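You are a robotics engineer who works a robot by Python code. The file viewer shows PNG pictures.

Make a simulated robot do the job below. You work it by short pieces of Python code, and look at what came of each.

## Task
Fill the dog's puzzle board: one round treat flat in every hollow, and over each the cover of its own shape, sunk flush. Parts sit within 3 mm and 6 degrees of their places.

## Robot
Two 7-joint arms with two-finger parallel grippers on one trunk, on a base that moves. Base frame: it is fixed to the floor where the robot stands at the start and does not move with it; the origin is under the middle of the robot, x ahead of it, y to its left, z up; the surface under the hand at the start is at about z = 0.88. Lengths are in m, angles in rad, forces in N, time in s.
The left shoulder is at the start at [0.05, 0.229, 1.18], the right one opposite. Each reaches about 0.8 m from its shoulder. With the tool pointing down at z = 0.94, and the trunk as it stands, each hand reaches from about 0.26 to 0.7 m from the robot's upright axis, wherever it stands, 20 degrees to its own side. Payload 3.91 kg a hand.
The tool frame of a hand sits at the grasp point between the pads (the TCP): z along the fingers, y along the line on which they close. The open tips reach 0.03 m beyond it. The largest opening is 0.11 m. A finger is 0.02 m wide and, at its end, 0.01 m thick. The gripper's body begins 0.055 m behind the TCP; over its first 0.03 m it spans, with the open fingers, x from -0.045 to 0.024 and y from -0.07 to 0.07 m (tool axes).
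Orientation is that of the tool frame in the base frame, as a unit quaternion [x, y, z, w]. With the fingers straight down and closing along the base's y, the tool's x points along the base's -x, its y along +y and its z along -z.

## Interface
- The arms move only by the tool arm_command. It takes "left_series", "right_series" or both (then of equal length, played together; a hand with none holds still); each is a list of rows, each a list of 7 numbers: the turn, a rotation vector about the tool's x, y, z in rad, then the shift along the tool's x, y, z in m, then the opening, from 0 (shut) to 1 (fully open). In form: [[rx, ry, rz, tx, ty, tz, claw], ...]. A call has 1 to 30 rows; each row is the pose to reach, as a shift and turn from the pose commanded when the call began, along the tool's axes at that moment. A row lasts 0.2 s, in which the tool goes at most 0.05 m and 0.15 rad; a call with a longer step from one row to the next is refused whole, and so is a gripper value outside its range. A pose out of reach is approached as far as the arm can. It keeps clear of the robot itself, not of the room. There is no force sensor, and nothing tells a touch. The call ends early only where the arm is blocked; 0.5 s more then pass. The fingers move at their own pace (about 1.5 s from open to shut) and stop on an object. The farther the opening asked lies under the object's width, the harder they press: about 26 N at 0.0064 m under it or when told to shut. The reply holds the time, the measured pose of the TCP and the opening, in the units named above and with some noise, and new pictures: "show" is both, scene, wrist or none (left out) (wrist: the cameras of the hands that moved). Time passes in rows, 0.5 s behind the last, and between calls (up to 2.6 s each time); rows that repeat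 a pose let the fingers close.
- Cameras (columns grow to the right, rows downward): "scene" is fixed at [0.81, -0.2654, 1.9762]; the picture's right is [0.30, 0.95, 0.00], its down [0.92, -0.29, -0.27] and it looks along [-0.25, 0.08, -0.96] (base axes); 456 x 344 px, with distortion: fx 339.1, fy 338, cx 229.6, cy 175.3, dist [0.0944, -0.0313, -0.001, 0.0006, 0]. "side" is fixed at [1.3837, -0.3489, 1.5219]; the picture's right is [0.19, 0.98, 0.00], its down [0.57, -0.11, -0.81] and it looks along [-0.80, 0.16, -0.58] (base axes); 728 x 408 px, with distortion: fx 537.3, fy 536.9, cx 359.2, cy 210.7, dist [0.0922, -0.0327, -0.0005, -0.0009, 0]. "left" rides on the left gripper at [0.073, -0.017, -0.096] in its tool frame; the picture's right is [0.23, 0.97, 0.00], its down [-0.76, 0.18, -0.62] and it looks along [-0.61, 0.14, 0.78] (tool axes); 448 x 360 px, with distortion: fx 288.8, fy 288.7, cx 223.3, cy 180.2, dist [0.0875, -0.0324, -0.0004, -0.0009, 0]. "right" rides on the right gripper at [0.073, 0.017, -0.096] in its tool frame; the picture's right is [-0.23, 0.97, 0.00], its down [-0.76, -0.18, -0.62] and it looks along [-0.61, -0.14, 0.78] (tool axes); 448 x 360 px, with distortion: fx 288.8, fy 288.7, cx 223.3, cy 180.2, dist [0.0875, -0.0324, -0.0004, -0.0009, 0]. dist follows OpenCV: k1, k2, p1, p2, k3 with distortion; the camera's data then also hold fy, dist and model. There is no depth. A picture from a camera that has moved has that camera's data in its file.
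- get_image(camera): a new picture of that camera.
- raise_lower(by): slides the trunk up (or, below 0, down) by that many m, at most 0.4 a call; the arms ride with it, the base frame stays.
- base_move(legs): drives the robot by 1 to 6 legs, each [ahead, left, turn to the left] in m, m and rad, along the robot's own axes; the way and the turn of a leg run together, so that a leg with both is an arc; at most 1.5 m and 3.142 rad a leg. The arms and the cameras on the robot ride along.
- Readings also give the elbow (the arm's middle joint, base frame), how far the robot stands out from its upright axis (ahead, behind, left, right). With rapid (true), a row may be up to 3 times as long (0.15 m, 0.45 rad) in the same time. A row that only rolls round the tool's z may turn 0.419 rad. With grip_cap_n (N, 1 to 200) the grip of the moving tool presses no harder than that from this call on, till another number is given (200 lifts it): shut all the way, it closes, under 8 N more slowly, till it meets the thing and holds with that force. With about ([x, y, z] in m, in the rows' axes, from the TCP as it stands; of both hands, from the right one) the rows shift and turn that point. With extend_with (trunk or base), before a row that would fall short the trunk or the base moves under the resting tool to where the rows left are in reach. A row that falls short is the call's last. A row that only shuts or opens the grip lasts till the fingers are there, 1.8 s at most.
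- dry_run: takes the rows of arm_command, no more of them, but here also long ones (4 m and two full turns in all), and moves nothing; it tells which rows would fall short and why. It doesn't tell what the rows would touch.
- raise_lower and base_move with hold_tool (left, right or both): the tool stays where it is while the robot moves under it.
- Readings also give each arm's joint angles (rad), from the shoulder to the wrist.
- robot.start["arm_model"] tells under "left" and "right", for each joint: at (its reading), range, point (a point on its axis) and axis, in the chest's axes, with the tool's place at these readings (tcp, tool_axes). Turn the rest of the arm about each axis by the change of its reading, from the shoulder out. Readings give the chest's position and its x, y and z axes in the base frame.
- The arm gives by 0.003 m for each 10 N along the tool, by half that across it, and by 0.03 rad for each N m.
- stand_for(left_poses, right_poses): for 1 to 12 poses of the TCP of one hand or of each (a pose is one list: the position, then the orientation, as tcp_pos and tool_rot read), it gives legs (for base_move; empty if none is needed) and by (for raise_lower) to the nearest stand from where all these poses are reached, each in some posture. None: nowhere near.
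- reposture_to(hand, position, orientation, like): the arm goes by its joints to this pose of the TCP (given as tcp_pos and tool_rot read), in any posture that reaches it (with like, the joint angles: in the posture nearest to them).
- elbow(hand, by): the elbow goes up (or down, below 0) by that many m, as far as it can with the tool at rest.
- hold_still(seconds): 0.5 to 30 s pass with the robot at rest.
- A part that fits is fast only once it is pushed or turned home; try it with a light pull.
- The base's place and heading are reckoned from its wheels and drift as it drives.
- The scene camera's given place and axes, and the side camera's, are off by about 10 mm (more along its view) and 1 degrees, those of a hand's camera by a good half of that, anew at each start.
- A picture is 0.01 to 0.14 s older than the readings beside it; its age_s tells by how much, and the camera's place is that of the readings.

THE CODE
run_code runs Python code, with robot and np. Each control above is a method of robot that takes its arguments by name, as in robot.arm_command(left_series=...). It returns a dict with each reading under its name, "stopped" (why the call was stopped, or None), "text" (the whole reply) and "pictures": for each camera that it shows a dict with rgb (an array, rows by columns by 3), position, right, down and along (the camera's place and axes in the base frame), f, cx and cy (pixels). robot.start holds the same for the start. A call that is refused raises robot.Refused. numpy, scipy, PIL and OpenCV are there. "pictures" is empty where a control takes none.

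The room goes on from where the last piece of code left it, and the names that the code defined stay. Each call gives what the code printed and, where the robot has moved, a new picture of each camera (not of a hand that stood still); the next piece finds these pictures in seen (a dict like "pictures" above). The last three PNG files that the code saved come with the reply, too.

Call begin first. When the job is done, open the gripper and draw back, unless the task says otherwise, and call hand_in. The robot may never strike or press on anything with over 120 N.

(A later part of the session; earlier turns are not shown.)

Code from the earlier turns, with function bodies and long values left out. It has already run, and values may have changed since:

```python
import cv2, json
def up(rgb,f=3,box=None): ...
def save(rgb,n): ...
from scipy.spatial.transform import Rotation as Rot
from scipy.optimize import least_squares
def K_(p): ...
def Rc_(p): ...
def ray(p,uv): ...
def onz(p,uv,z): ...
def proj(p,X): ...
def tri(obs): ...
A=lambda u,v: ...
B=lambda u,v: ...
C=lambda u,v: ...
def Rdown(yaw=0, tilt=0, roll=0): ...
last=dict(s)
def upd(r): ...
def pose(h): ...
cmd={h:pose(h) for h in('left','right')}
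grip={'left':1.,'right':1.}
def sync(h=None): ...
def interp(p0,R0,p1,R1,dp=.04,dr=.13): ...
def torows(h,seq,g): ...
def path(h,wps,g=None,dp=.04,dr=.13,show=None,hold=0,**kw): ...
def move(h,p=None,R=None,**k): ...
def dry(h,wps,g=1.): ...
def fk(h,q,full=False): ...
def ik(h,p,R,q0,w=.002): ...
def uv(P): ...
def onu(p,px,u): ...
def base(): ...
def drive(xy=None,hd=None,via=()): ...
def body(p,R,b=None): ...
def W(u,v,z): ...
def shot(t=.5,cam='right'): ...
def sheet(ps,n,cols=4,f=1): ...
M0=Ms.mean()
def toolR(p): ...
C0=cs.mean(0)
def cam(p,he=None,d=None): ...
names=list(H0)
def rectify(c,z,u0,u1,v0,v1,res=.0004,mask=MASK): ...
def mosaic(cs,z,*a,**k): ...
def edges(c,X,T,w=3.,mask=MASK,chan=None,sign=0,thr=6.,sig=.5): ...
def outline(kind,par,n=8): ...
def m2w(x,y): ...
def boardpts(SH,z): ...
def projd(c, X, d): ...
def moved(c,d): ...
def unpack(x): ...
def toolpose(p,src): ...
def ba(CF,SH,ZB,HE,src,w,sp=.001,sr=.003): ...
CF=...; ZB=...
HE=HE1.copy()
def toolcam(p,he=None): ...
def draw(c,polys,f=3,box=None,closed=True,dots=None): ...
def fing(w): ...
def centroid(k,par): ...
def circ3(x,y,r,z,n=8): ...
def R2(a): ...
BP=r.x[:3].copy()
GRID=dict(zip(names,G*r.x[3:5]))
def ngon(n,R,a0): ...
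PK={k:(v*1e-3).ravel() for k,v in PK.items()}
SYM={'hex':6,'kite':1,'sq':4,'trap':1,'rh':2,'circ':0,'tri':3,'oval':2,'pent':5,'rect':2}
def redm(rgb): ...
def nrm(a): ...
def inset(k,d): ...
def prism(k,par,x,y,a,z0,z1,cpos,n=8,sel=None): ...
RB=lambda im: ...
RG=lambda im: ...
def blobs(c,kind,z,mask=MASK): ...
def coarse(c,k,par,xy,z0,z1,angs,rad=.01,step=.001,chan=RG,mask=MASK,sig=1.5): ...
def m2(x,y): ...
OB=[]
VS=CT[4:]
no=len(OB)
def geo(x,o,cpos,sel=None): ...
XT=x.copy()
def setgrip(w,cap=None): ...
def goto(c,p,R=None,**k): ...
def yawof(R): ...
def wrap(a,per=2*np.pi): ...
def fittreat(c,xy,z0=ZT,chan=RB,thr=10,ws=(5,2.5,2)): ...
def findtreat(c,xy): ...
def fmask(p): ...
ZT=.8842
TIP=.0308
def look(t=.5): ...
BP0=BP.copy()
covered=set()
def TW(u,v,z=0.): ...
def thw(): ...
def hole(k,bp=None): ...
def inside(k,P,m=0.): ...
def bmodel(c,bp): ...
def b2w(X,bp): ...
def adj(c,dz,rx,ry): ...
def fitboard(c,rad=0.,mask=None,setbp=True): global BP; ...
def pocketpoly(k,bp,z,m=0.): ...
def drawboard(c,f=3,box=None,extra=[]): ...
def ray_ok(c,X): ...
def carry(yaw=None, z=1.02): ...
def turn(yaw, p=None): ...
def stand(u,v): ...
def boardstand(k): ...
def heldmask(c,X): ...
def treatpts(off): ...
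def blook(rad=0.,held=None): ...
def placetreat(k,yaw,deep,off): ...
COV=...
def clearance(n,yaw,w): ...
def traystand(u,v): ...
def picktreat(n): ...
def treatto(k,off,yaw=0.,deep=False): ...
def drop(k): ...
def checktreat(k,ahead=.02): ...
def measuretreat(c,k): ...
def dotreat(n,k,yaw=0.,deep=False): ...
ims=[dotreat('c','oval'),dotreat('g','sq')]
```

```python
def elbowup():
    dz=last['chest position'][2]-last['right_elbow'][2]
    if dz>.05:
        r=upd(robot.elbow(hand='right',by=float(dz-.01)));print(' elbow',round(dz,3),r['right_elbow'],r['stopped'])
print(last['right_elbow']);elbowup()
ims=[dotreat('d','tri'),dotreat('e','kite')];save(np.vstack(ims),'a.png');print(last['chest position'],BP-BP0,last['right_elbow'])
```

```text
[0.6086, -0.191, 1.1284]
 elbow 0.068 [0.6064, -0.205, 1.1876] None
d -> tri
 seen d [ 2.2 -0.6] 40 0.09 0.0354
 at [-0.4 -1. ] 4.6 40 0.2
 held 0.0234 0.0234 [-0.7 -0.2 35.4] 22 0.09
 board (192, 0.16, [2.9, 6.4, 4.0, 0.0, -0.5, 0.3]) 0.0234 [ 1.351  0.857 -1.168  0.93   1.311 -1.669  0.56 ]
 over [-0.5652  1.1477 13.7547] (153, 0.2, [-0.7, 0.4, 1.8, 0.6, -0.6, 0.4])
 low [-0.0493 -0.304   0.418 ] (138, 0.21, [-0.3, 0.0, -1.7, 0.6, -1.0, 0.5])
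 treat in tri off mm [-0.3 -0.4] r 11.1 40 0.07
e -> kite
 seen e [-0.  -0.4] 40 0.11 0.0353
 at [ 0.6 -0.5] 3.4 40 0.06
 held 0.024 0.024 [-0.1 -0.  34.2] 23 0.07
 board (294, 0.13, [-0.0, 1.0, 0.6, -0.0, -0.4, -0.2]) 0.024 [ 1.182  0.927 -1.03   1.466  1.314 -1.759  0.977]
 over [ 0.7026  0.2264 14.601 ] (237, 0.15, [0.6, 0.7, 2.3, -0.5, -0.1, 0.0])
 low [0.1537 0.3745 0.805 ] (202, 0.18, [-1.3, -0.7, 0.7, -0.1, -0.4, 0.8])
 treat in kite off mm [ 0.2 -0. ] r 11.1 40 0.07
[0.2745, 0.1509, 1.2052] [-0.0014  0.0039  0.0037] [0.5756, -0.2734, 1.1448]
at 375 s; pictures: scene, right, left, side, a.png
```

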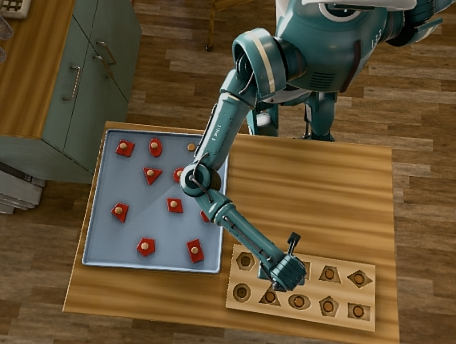

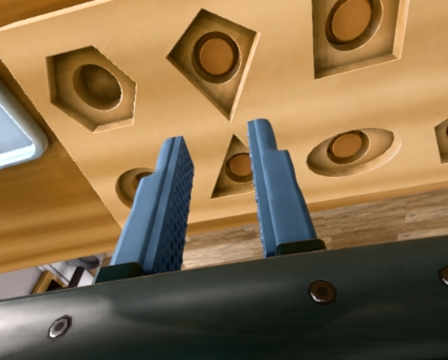

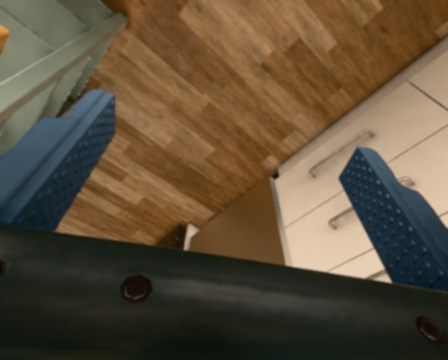

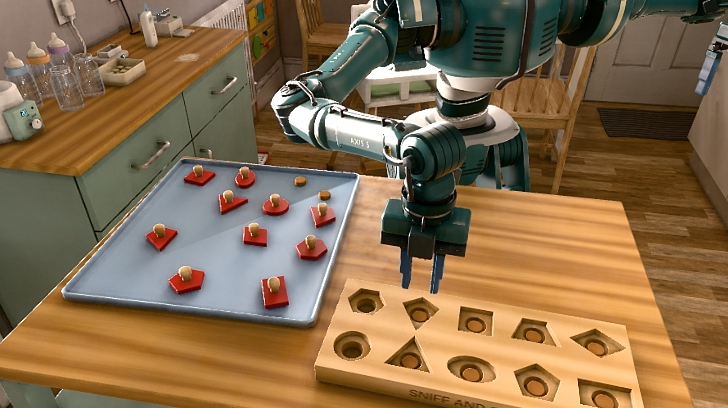

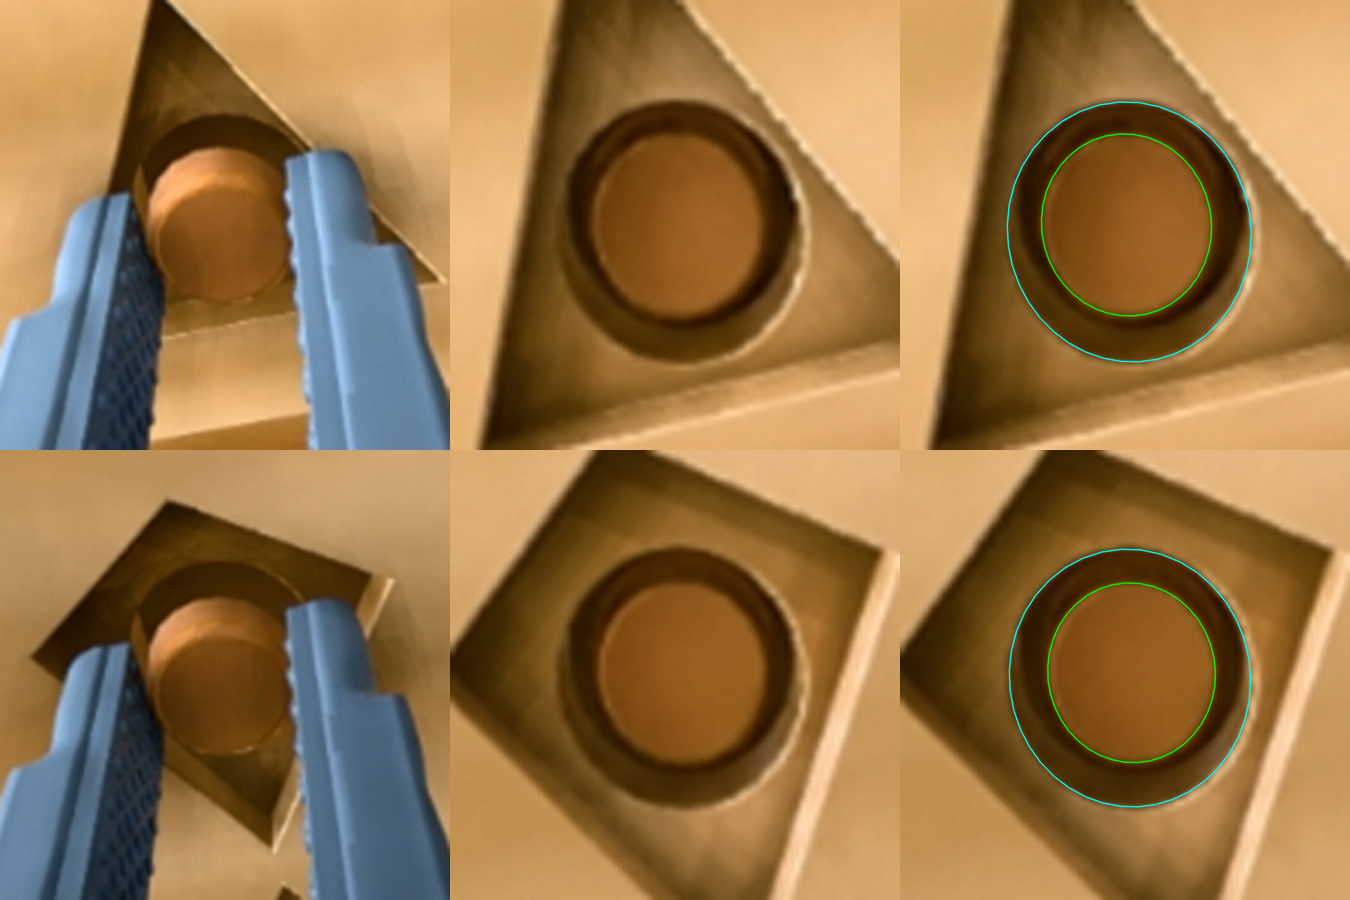

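```python
elbowup()
ims=[dotreat('i','circ'),dotreat('h','hex')];save(np.vstack(ims),'a.png');print(last['chest position'],BP-BP0,last['right_elbow'])
```

```text
elbow 0.06 [0.5739, -0.2851, 1.1875] None
i -> circ
 seen i [ 0.7 -6.4] 40 0.12 0.0359
 at [-0.7 -0.2] 3.5 40 0.16
 held 0.0235 0.0235 [ 0.4 -0.3 34.4] 22 0.22
 board (99, 0.14, [-4.3, -2.4, -0.1, -0.1, -0.1, 0.1]) 0.0235 [ 1.379  0.841 -1.22   0.906  1.342 -1.656  0.55 ]
 over [ 0.0191 -0.3591 12.5167] (76, 0.19, [-0.3, -0.1, -2.8, -0.6, -0.6, 0.5])
 low [ 0.6512 -0.1302  1.151 ] (76, 0.23, [0.4, 0.4, 0.2, -0.3, -0.4, 0.4])
 treat in circ off mm [ 0.5 -0.2] r 11.1 40 0.06
h -> hex
 seen h [ 3.5 -1.4] 40 0.22 0.0356
 at [ 0.4 -0.2] 3.8 40 0.25
 held 0.0232 0.0232 [-0.5 -0.1 34.5] 21 0.27
 board (211, 0.13, [1.0, 6.1, 1.7, 0.5, -0.2, -0.7]) 0.0232 [ 1.196  0.927 -1.061  1.431  1.319 -1.737  0.948]
 over [ 0.0511  0.0304 14.2344] (156, 0.17, [-0.8, 0.6, 1.9, -0.0, -0.1, -0.2])
 low [0.1516 0.3589 1.454 ] (127, 0.16, [0.6, -0.9, -2.1, -0.3, -0.2, -0.2])
 treat in hex off mm [ 0.3 -0.1] r 11.1 40 0.05
[0.2304, 0.0788, 1.207] [-0.0037  0.0053  0.0029] [0.5365, -0.3445, 1.1491]
at 436 s; pictures: scene, right, left, side, a.png
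```

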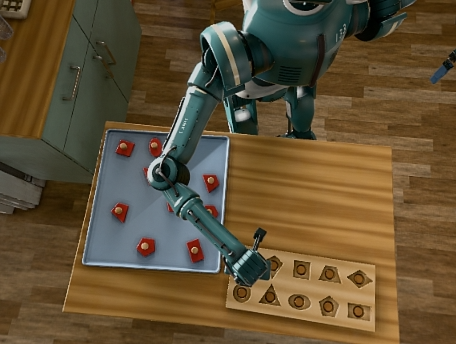

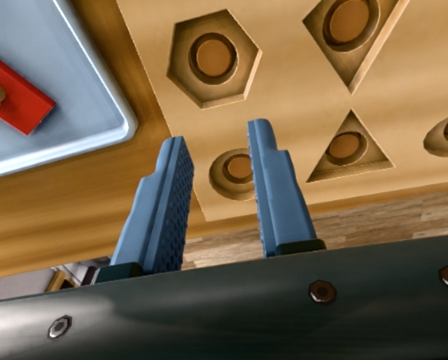

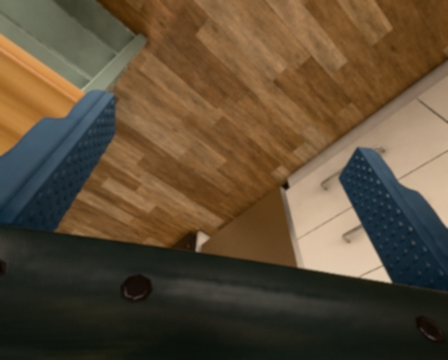

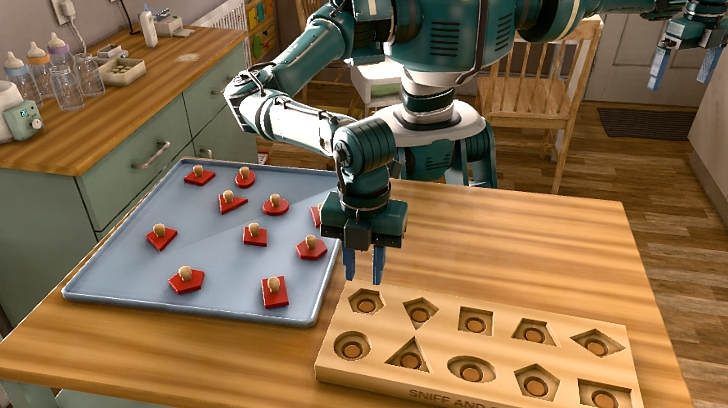

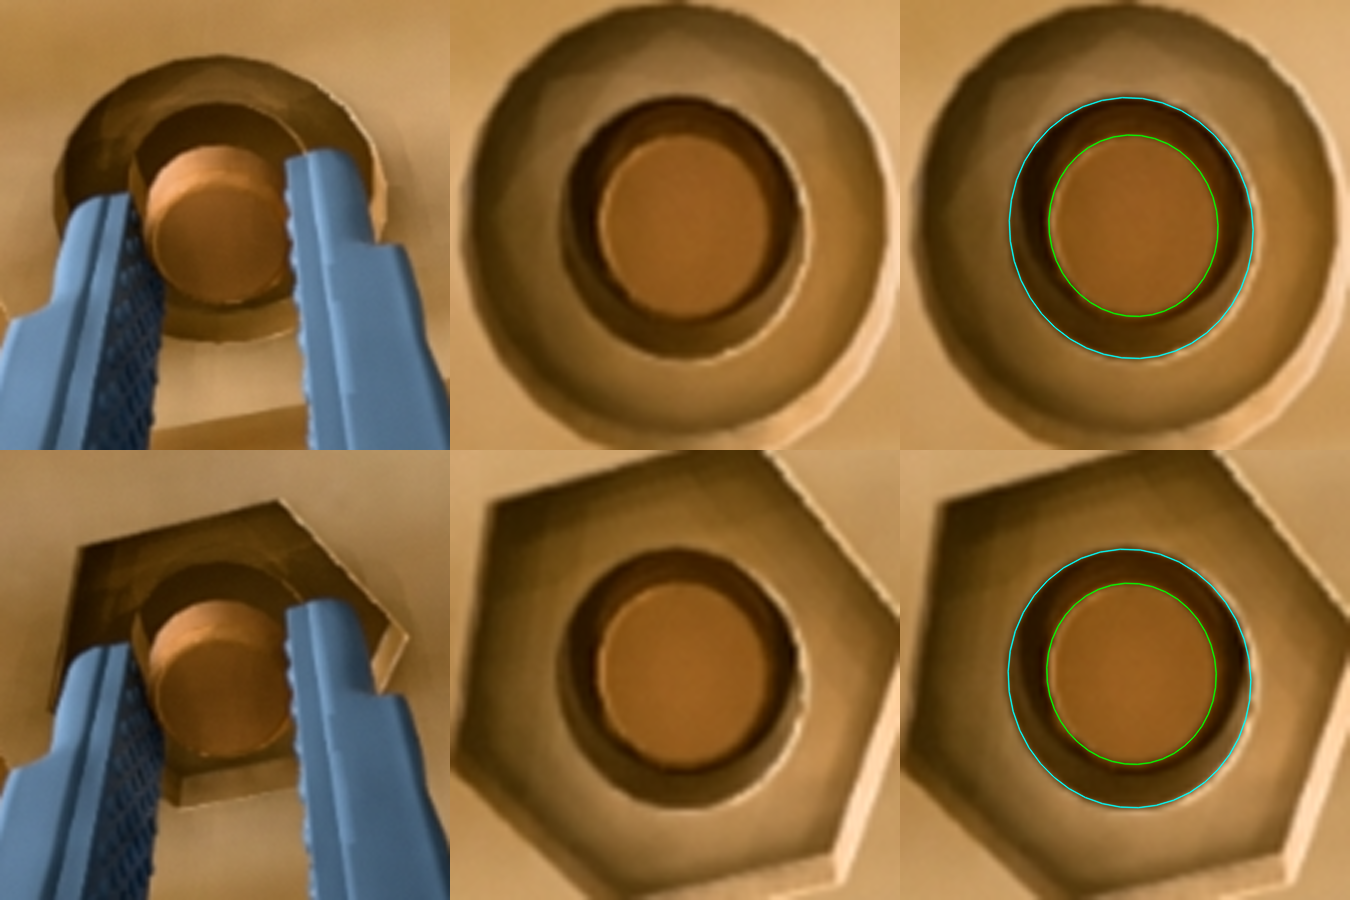

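```python
x=XT;ims=[]
for j,o in((0,0),(1,0),(3,0),(4,0),(4,1),(5,0)):
    cm=moved(VS[j],x[5+3*no+6*j:][:6]);k=OB[o][0];p=x[5+3*o:8+3*o];a=proj(cm,np.r_[p[:2],.9])[0].astype(int);bx=(a[0]-50,max(0,a[1]-50),a[0]+50,max(0,a[1]-50)+100)
    Vt=inset(k,.001).reshape(-1,2)@R2(p[2]).T+p[:2]
    ims.append(draw(cm,[(np.c_[Vt,np.full(len(Vt),z)],col) for z,col in((ZT,(0,255,255)),(ZT+.008,(0,255,0)))]+[(circ3(*p[:2],.009,ZT+z)[0],col) for z,col in((.020,(0,0,255)),(.031,(255,255,255)))],6,bx))
sheet(ims,'a.png',3)
RB_=np.array([[-.21,.09],[.21,.09],[.21,-.09],[-.21,-.09]])
def bout(h): return outline('rect',(np.array([[-1,1],[1,1],[1,-1],[-1,-1]])*h[:2]+h[2:]).ravel(),30)
h=np.array([.21,.09,0,0])
for w in(5,2):
    P,N=bout(h);X=b2w(np.c_[P,np.full(len(P),ZB)],BP0);Nw=b2w(N,[0,0,BP0[2]]);E=[]
    for c in CF:
        i,a,n,g=edges(c,X,Nw,w);v=((c['position']-X[i])*Nw[i]).sum(1)<0;E.append((c,i[v],a[v],n[v]))
    r=least_squares(lambda h:np.concatenate([((proj(c,b2w(np.c_[bout(h)[0],np.full(len(P),ZB)],BP0)[i])-a)*n).sum(1) for c,i,a,n in E if len(i)]),h,loss='cauchy',f_scale=w/5,x_scale=.001);h=r.x;print(h*1e3,len(r.fun),np.median(abs(r.fun)))
BH=h.copy()
```

```text
[210.2723  90.0344  -0.0059   0.0774] 681 0.10768719200106788
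[210.2683  90.038   -0.0072   0.0789] 708 0.1079952240154235
at 436 s; pictures: a.png
```

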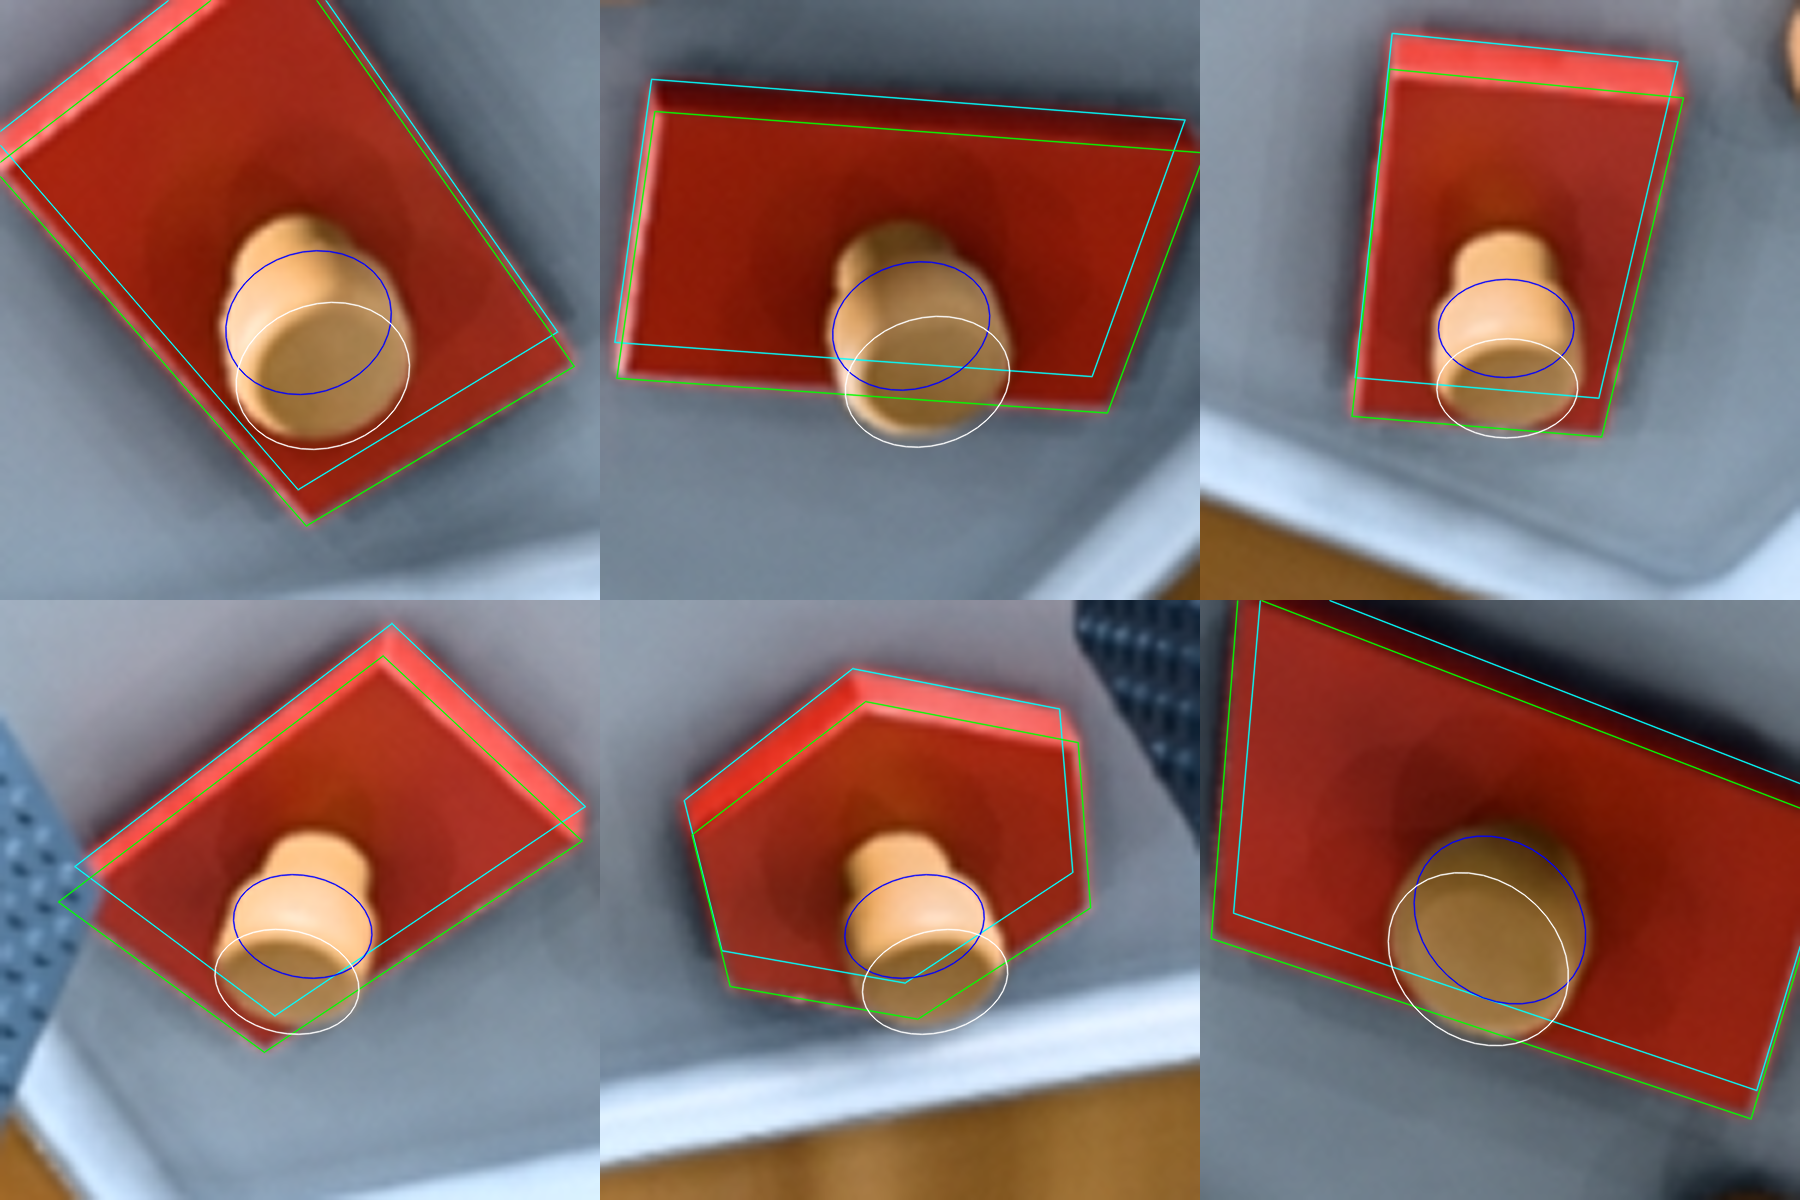

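```python
TC=.008;DI=.001
def bmodel(c,bp):
    cp=np.r_[(c['position'][:2]-bp[:2])@R2(bp[2]),c['position'][2]];Xs=[];Ns=[];lab=[]
    P,N=bout(BH);v=((cp[:2]-P)*N).sum(1)<0;Xs.append(np.c_[P,np.full(len(P),ZB)][v]);Ns.append(N[v]);lab+=['edge']*int(v.sum())
    for k in names:
        if k in covered: continue
        P,N=outline(k,PK[k],8);Xs.append(np.c_[P+GRID[k],np.full(len(P),ZB)]);Ns.append(N);lab+=[k]*len(P)
        P,N=outline('circ',[0,0,.0156],6);Q=P+(cp[:2]-GRID[k]-P)*(.009/(cp[2]-ZB+.009));v=inside(k,Q,.002)
        Xs.append(np.c_[P+GRID[k],np.full(len(P),ZB-.009)][v]);Ns.append(N[v]);lab+=[k+'o']*int(v.sum())
    return np.vstack(Xs),np.vstack(Ns),np.array(lab)
def cR(x): return cv2.Rodrigues(np.array([x[4],x[5],0.]))[0]@np.array([[np.cos(x[3]),-np.sin(x[3]),0],[np.sin(x[3]),np.cos(x[3]),0],[0,0,1]])
def cpts(k,x,cpos=None,sel=None,n=14):
    # x: x,y,z(bottom),angle,tilt x,tilt y,inset
    P,N=outline(k,inset(k,x[6]),n);Rm=cR(x);N=np.c_[N,np.zeros(len(N))]@Rm.T
    if sel is None: sel=((cpos-(np.c_[P,np.zeros(len(P))]@Rm.T+x[:3]))*N).sum(1)>0
    return np.c_[P,np.where(sel,0,TC)]@Rm.T+x[:3],N,sel
def cpoly(k,x,z,m=0.):
    par=inset(k,x[6]-m);P=outline(k,par,10)[0] if k in('circ','oval') else par.reshape(-1,2)
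    return np.c_[P,np.full(len(P),z)]@cR(x).T+x[:3]
def knobmask(c,x,m):
    m=m.copy();P=ngon(16,.0105,0);X=np.vstack([np.c_[P,np.full(16,z)] for z in(.016,.031)])@cR(x).T+x[:3]
    cv2.fillConvexPoly(m,cv2.convexHull(proj(c,X).round().astype(np.int32)),0);return m
NRG=lambda im:200*(im[...,0]-im[...,1])/(im[...,0]+25)
NG=lambda im:-im[...,1]
def fitcover(c,k,x0,sig=(.01,.01,1e-5,.2,1e-4,1e-4,1e-5),chan=NRG,thr=10,ws=(4,2.5,2),prior=None):
    x=np.array(x0,float);sig=np.array(sig);x0=x.copy() if prior is None else prior
    for w in ws:
        X,N,sel=cpts(k,x,c['position']);i,a,n,g=edges(c,X,N,w,mask=knobmask(c,x,c['mask']),chan=chan,sign=-1,thr=thr)
        def f(x):
            e=((proj(c,cpts(k,x,sel=sel)[0][i])-a)*n).sum(1);f.e=e;e=e/(w/4)
            return np.r_[np.sign(e)*np.sqrt(np.log1p(e*e))*.7,(x-x0)/sig]
        x=least_squares(f,x,x_scale=np.minimum(sig,[.001,.001,.001,.03,.03,.03,.001])).x
    f(x);fitcover.dots=a;fitcover.e=f.e;fitcover.sel=sel[i];return x,len(i),round(float(np.median(abs(f.e))),2)
def drawcover(c,k,x,f=5,half=75,extra=[],dots=None):
    p=proj(c,x[:3]+[0,0,.005])[0].astype(int);x0=int(np.clip(p[0]-half,0,448-2*half));y0=int(np.clip(p[1]-half*.8,0,360-int(1.6*half)))
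    return draw(c,[(cpoly(k,x,0),(0,255,255)),(cpoly(k,x,TC),(0,255,0))]+extra,f,(x0,y0,x0+2*half,y0+int(1.6*half)),dots=dots)
def seecover(c,kinds,xy):
    res=[]
    for k in kinds:
        b=coarse(c,k,inset(k,DI),xy,ZT,ZT+TC,np.arange(0,2*np.pi/SYM[k],.05) if SYM[k] else [0],rad=.014,chan=NRG,mask=c['mask'])
        x,n_,e_=fitcover(c,k,np.r_[b[1],b[2],ZT,b[3],0,0,DI]);res.append((b[0],k,x,n_,e_))
    res.sort(key=lambda r:-r[0]);print(' seen',[(r[1],round(r[0],2),r[3],r[4]) for r in res],((res[0][2][:2]-xy[:2])*1e3).round(1));return res[0][1:]
def gocover(n,kinds=None):
    grip['right']=.036/.11;elbowup();carry(0.);traystand(*COV[n]);t=TW(*COV[n])
    turn(0.,TW(COV[n][0]-.005,COV[n][1],1.01));c=look();k,x,n_,e_=seecover(c,kinds or [n],t);return c,k,x
def yaws(k,x,want=0.):
    # returns pick yaw and place yaw (table relative)
    d=wrap(x[3]-BP[2],2*np.pi/SYM[k]) if SYM[k] else 0.
    return want+d,want
def around(k,x,yaw):
    Rg=Rdown(thw()+yaw);turn(yaw,np.r_[x[:2],ZT+TIP+.045]);c=look();x,n_,e_=fitcover(c,k,x,ws=(6,3,2));zg=ZT+TIP+.0135
    for it in range(4):
        goto(c,np.r_[x[:2],zg],Rg,dp=.01);c=look();x,n_,e_=fitcover(c,k,x)
        if np.linalg.norm(x[:2]-c['T'][:2])<.001 and abs(c['T'][2]-zg)<.0012: break
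    print(' around',((x[:2]-c['T'][:2])*1e3).round(1),round((c['T'][2]-TIP-ZT)*1e3,1),round(np.degrees(x[3]),2),n_,e_);return c,x
c,k,x=gocover('hex');im0=drawcover(c,k,x);yp,yq=yaws(k,x);print(yp,yq)
c0,x=around(k,x,yp);save(np.hstack([im0,drawcover(c0,k,x,dots=fitcover.dots)]),'a.png')
```

```text
elbow 0.058 [0.5325, -0.3511, 1.1916] None
 seen [('hex', np.float64(5.08), 72, 0.17)] [ 0.  -3.2]
0.10158037781414198 0.0
 around [-0.4 -0.5] 12.6 10.54 39 0.22
at 449 s; pictures: scene, right, left, side, a.png
```

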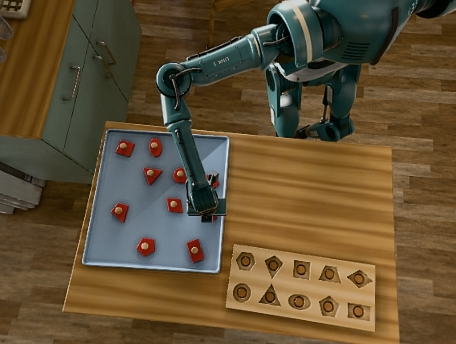

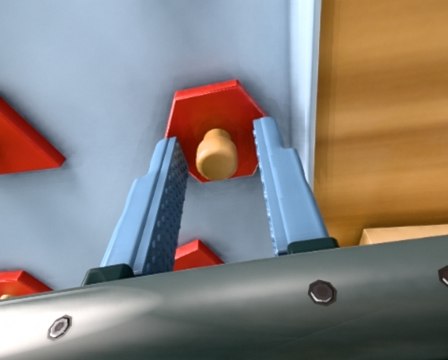

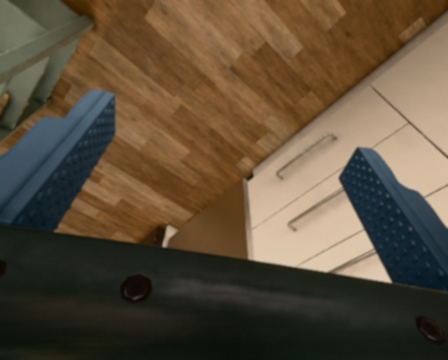

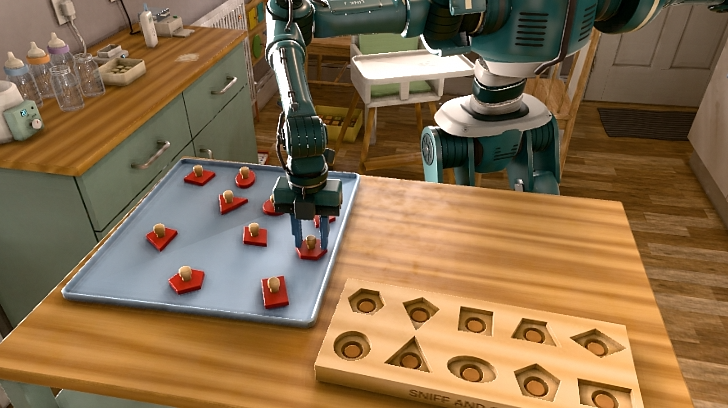

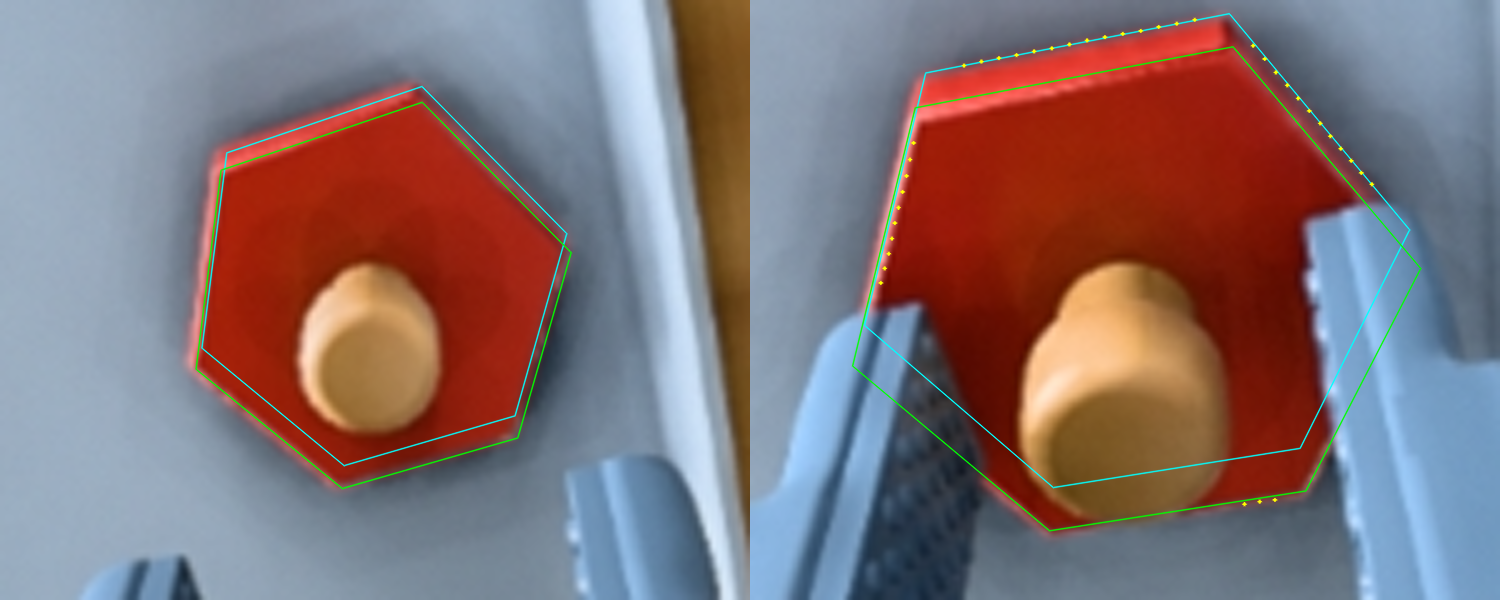

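```python
def edges2(c,X,N,w,mask):
    A_=edges(c,X,N,w,mask=mask,chan=RG,sign=-1,thr=9);B_=edges(c,X,N,w,mask=mask,chan=NG,sign=-1,thr=14);d={}
    for i,a,n,g in(A_,B_):
        for ii,aa,nn in zip(i,a,n):
            if ii not in d or (aa-d[ii][0])@nn>0: d[ii]=(aa,nn)
    i=np.array(sorted(d),int);return i,np.array([d[j][0] for j in i]).reshape(-1,2),np.array([d[j][1] for j in i]).reshape(-1,2)
def fitcover(c,k,x0,sig=(.01,.01,1e-5,.2,1e-4,1e-4,1e-5),ws=(4,2.5,2),prior=None):
    x=np.array(x0,float);sig=np.array(sig);x0=x.copy() if prior is None else prior
    for w in ws:
        X,N,sel=cpts(k,x,c['position']);i,a,n=edges2(c,X,N,w,knobmask(c,x,c['mask']))
        def f(x):
            e=((proj(c,cpts(k,x,sel=sel)[0][i])-a)*n).sum(1);f.e=e;e=e/(w/4)
            return np.r_[np.sign(e)*np.sqrt(np.log1p(e*e))*.7,(x-x0)/sig]
        x=least_squares(f,x,x_scale=np.minimum(sig,[.001,.001,.001,.03,.03,.03,.001])).x
    f(x);fitcover.dots=a;fitcover.e=f.e;fitcover.sel=sel[i];return x,len(i),round(float(np.median(abs(f.e))),2)
RD0=Rdown(0)
def vcam(c):
    # camera in a frame with the TCP at 0 and the tool straight down, yaw 0
    R=(RD0*Rot.from_rotvec(HE[3:])*M0).as_matrix();o=dict(c);o.update(position=RD0.apply(C0+HE[:3]),right=R[:,0],down=R[:,1],along=R[:,2]);return o
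def tohand(c,x):
    Q=(RD0*c['Rt'].inv()).as_matrix();Rm=Q@cR(x);a=np.arctan2(Rm[1,0],Rm[0,0]);zc=Rm[:,2]
    return np.r_[Q@(x[:3]-c['T']),a,-zc[1],zc[0],x[6]]
def toworld(c,h):
    Q=(c['Rt']*RD0.inv()).as_matrix();Rm=Q@cR(h);a=np.arctan2(Rm[1,0],Rm[0,0]);zc=Rm[:,2]
    return np.r_[Q@h[:3]+c['T'],a,-zc[1],zc[0],h[6]]
def fx(h): return np.r_[h[:3]*1e3,np.degrees(h[3:6]),h[6]*1e3].round(2)
FREE_D=(.01,.01,1e-5,.2,1e-4,1e-4,.001)
x,n_,e_=fitcover(c0,k,x,FREE_D);print('open',fx(tohand(c0,x)),n_,e_)
setgrip(0,15);c1=look();x1,n_,e_=fitcover(c1,k,x,FREE_D);h=tohand(c1,x1);print('shut',fx(h),n_,e_,c1['w']);ims=[drawcover(c1,k,x1,dots=fitcover.dots)]
for dz in(.012,.03,.06):
    move('right',cmd['right'][0]+[0,0,dz],dp=.008 if dz<.02 else .03);c2=look();h2,n_,e_=fitcover(vcam(c2),k,h,FREE_D);print('up',fx(h2),n_,e_,c2['w']);ims.append(drawcover(vcam(c2),k,h2,dots=fitcover.dots))
sheet(ims,'a.png',2)
```

```text
open [  0.1   -1.06 -43.38  28.08   0.03   0.36   0.62] 38 0.13
shut [  0.2   -0.25 -43.42  27.74   0.04   0.37   0.53] 44 0.1 0.0176
up [  0.08  -0.26 -43.42  27.91   0.04   0.37   0.56] 43 0.07 0.0176
up [ -0.    -0.21 -43.42  27.76   0.04   0.37   0.65] 43 0.07 0.0176
up [  0.    -0.16 -43.42  27.7    0.04   0.37   0.72] 44 0.07 0.0176
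at 454 s; pictures: scene, right, side, a.png
```

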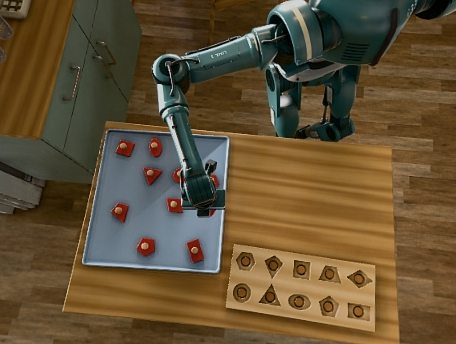

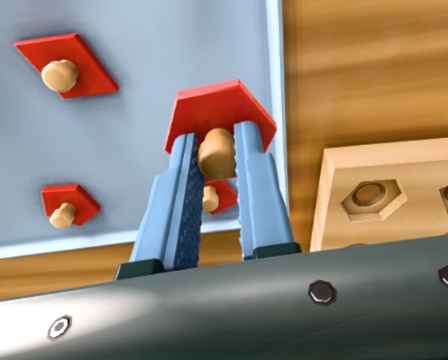

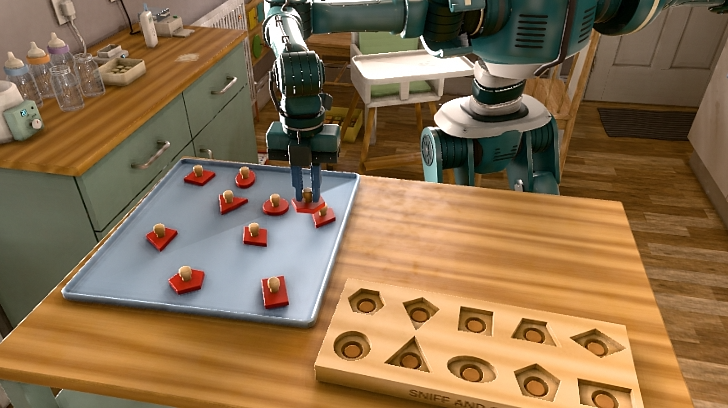

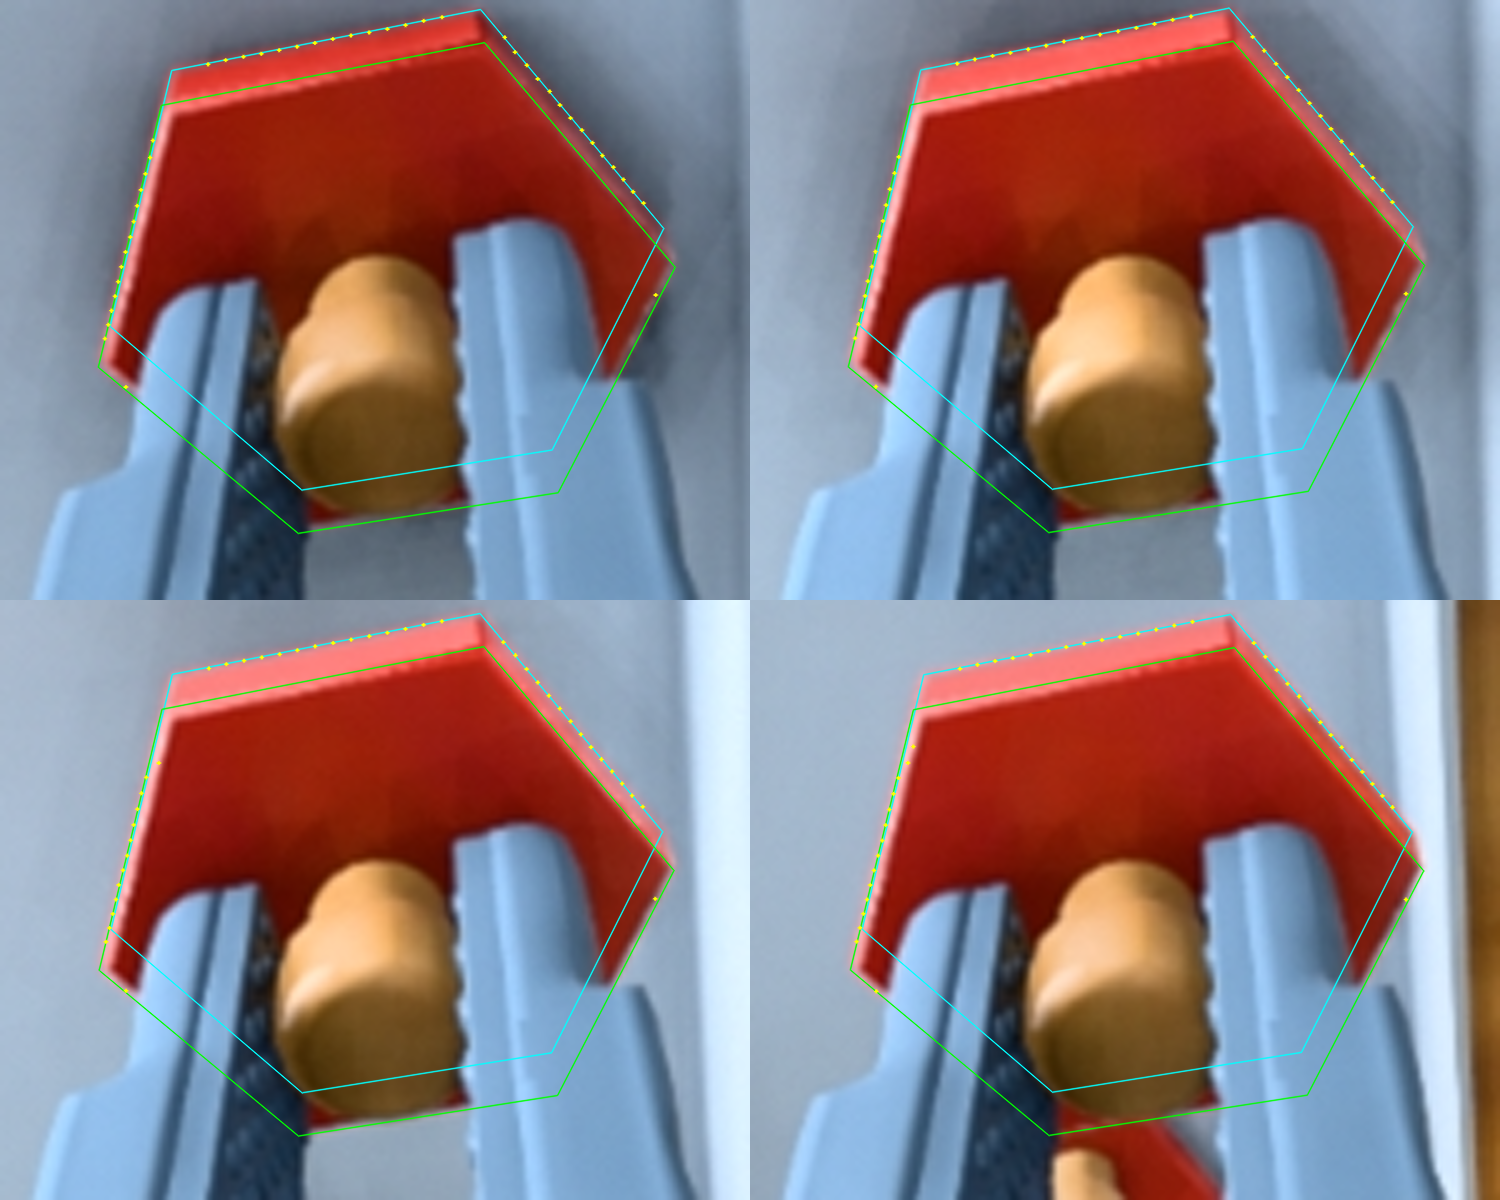

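```python
def covermask(c,k,h):
    v=vcam(c);m=c['mask'].copy();X=np.vstack([cpoly(k,h,z,.0015) for z in(0,TC)]);cv2.fillConvexPoly(m,cv2.convexHull(proj(v,X).round().astype(np.int32)),0)
    return knobmask(v,h,m)
def clook(k,h,rad=0.):
    c=look();return fitboard(c,rad,covermask(c,k,h))
def cerr(c,k,h):
    x=toworld(c,h);da=wrap(x[3]-c['bp'][2],2*np.pi/SYM[k]) if SYM[k] else 0.
    return x,np.r_[x[:2]-hole(k,c['bp']),x[2]-ZB],da
def cmove(c,k,h,z,gain=1.,level=True,**kw):
    x,e,da=cerr(c,k,h);dR=Rot.from_rotvec([0,0,-da*gain])
    if level: dR=dR*Rot.from_rotvec([-x[4],-x[5],0])
    piv=x[:3]-c['T'];d=np.r_[-e[:2]*gain,z-e[2]]+piv-dR.apply(piv)
    return move('right',cmd['right'][0]+d,dR*cmd['right'][1],**kw)
def rep(tag,c,k,h):
    x,e,da=cerr(c,k,h);ex=c['Rt'].inv().apply(np.r_[e[:2],0])
    print(' ',tag,'e(tool x,y)',(ex[:2]*1e3).round(2),'z',round(e[2]*1e3,2),'da',round(np.degrees(da),2),'tilt',np.degrees(x[4:6]).round(2),c['fit'][:2],c['fit'][2][3],c['w']);return e,da
def inhand(c,k,h,sig=FREE_D): return fitcover(vcam(c),k,h,sig,ws=(3,2))
def coverto(k,h,yaw):
    carry();turn(yaw);boardstand(k);turn(yaw,np.r_[hole(k),1.02]);c=clook(k,h,.025);rep('high',c,k,h);h2,n_,e_=inhand(c,k,h);print('  inhand',fx(h2),n_,e_,c['q']);return c
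def lineup(c,k,h,tol=.0003):
    cmove(c,k,h,.008,dp=.02);c=clook(k,h);rep('8mm',c,k,h)
    for it in range(6):
        cmove(c,k,h,.0015,gain=1. if it<2 else .7,level=it==0,dp=.004);c=clook(k,h);e,da=rep('low',c,k,h)
        if np.linalg.norm(e[:2])+abs(da)*.02<tol+.0001 and e[2]>.0003: break
    return c
h=h2.copy();h[:2]=[.00005,-.0002];h[3]=np.radians(27.8);h[6]=.00065
c=coverto('hex',h,0.);c=lineup(c,'hex',h);h2,n_,e_=inhand(c,k,h);print(fx(h2),n_,e_)
save(drawboard(c,3,extra=[(cpoly(k,toworld(c,h),0),(255,255,255))]),'a.png');save(up(c['rgb'],7,(140,55,300,200)),'b.png')
```

```text
high e(tool x,y) [-1.07 -1.59] z 61.26 da -0.47 tilt [0.05 0.11] (204, 0.12) 0.2 0.0176
  inhand [ -0.07  -0.11 -43.42  27.57   0.04   0.37   0.82] 44 0.12 [ 1.344  0.969 -1.241  1.461  1.422 -1.695  0.988]
  8mm e(tool x,y) [ 0.13 -1.08] z 7.84 da -0.01 tilt [-0.04  0.15] (147, 0.15) -0.1 0.0176
  low e(tool x,y) [0.34 0.53] z 1.75 da -0.03 tilt [0.05 0.14] (123, 0.13) 0.2 0.0176
  low e(tool x,y) [-0.9 -0.4] z 1.63 da -0.04 tilt [-0.06  0.13] (127, 0.14) 0.3 0.0176
  low e(tool x,y) [ 0.16 -0.58] z 1.59 da -0.05 tilt [0.01 0.13] (122, 0.12) 0.0 0.0176
  low e(tool x,y) [0.23 0.54] z 1.56 da -0.05 tilt [-0.06  0.16] (125, 0.13) 0.1 0.0176
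  low e(tool x,y) [0.23 0.45] z 1.58 da -0.06 tilt [-0.06  0.17] (125, 0.14) 0.1 0.0176
  low e(tool x,y) [-0.99 -0.47] z 1.42 da -0.02 tilt [-0.03  0.15] (124, 0.14) 0.3 0.0176
[  0.15  -0.37 -43.42  27.9    0.04   0.37   0.51] 44 0.08
at 468 s; pictures: scene, right, left, side, a.png, b.png
```

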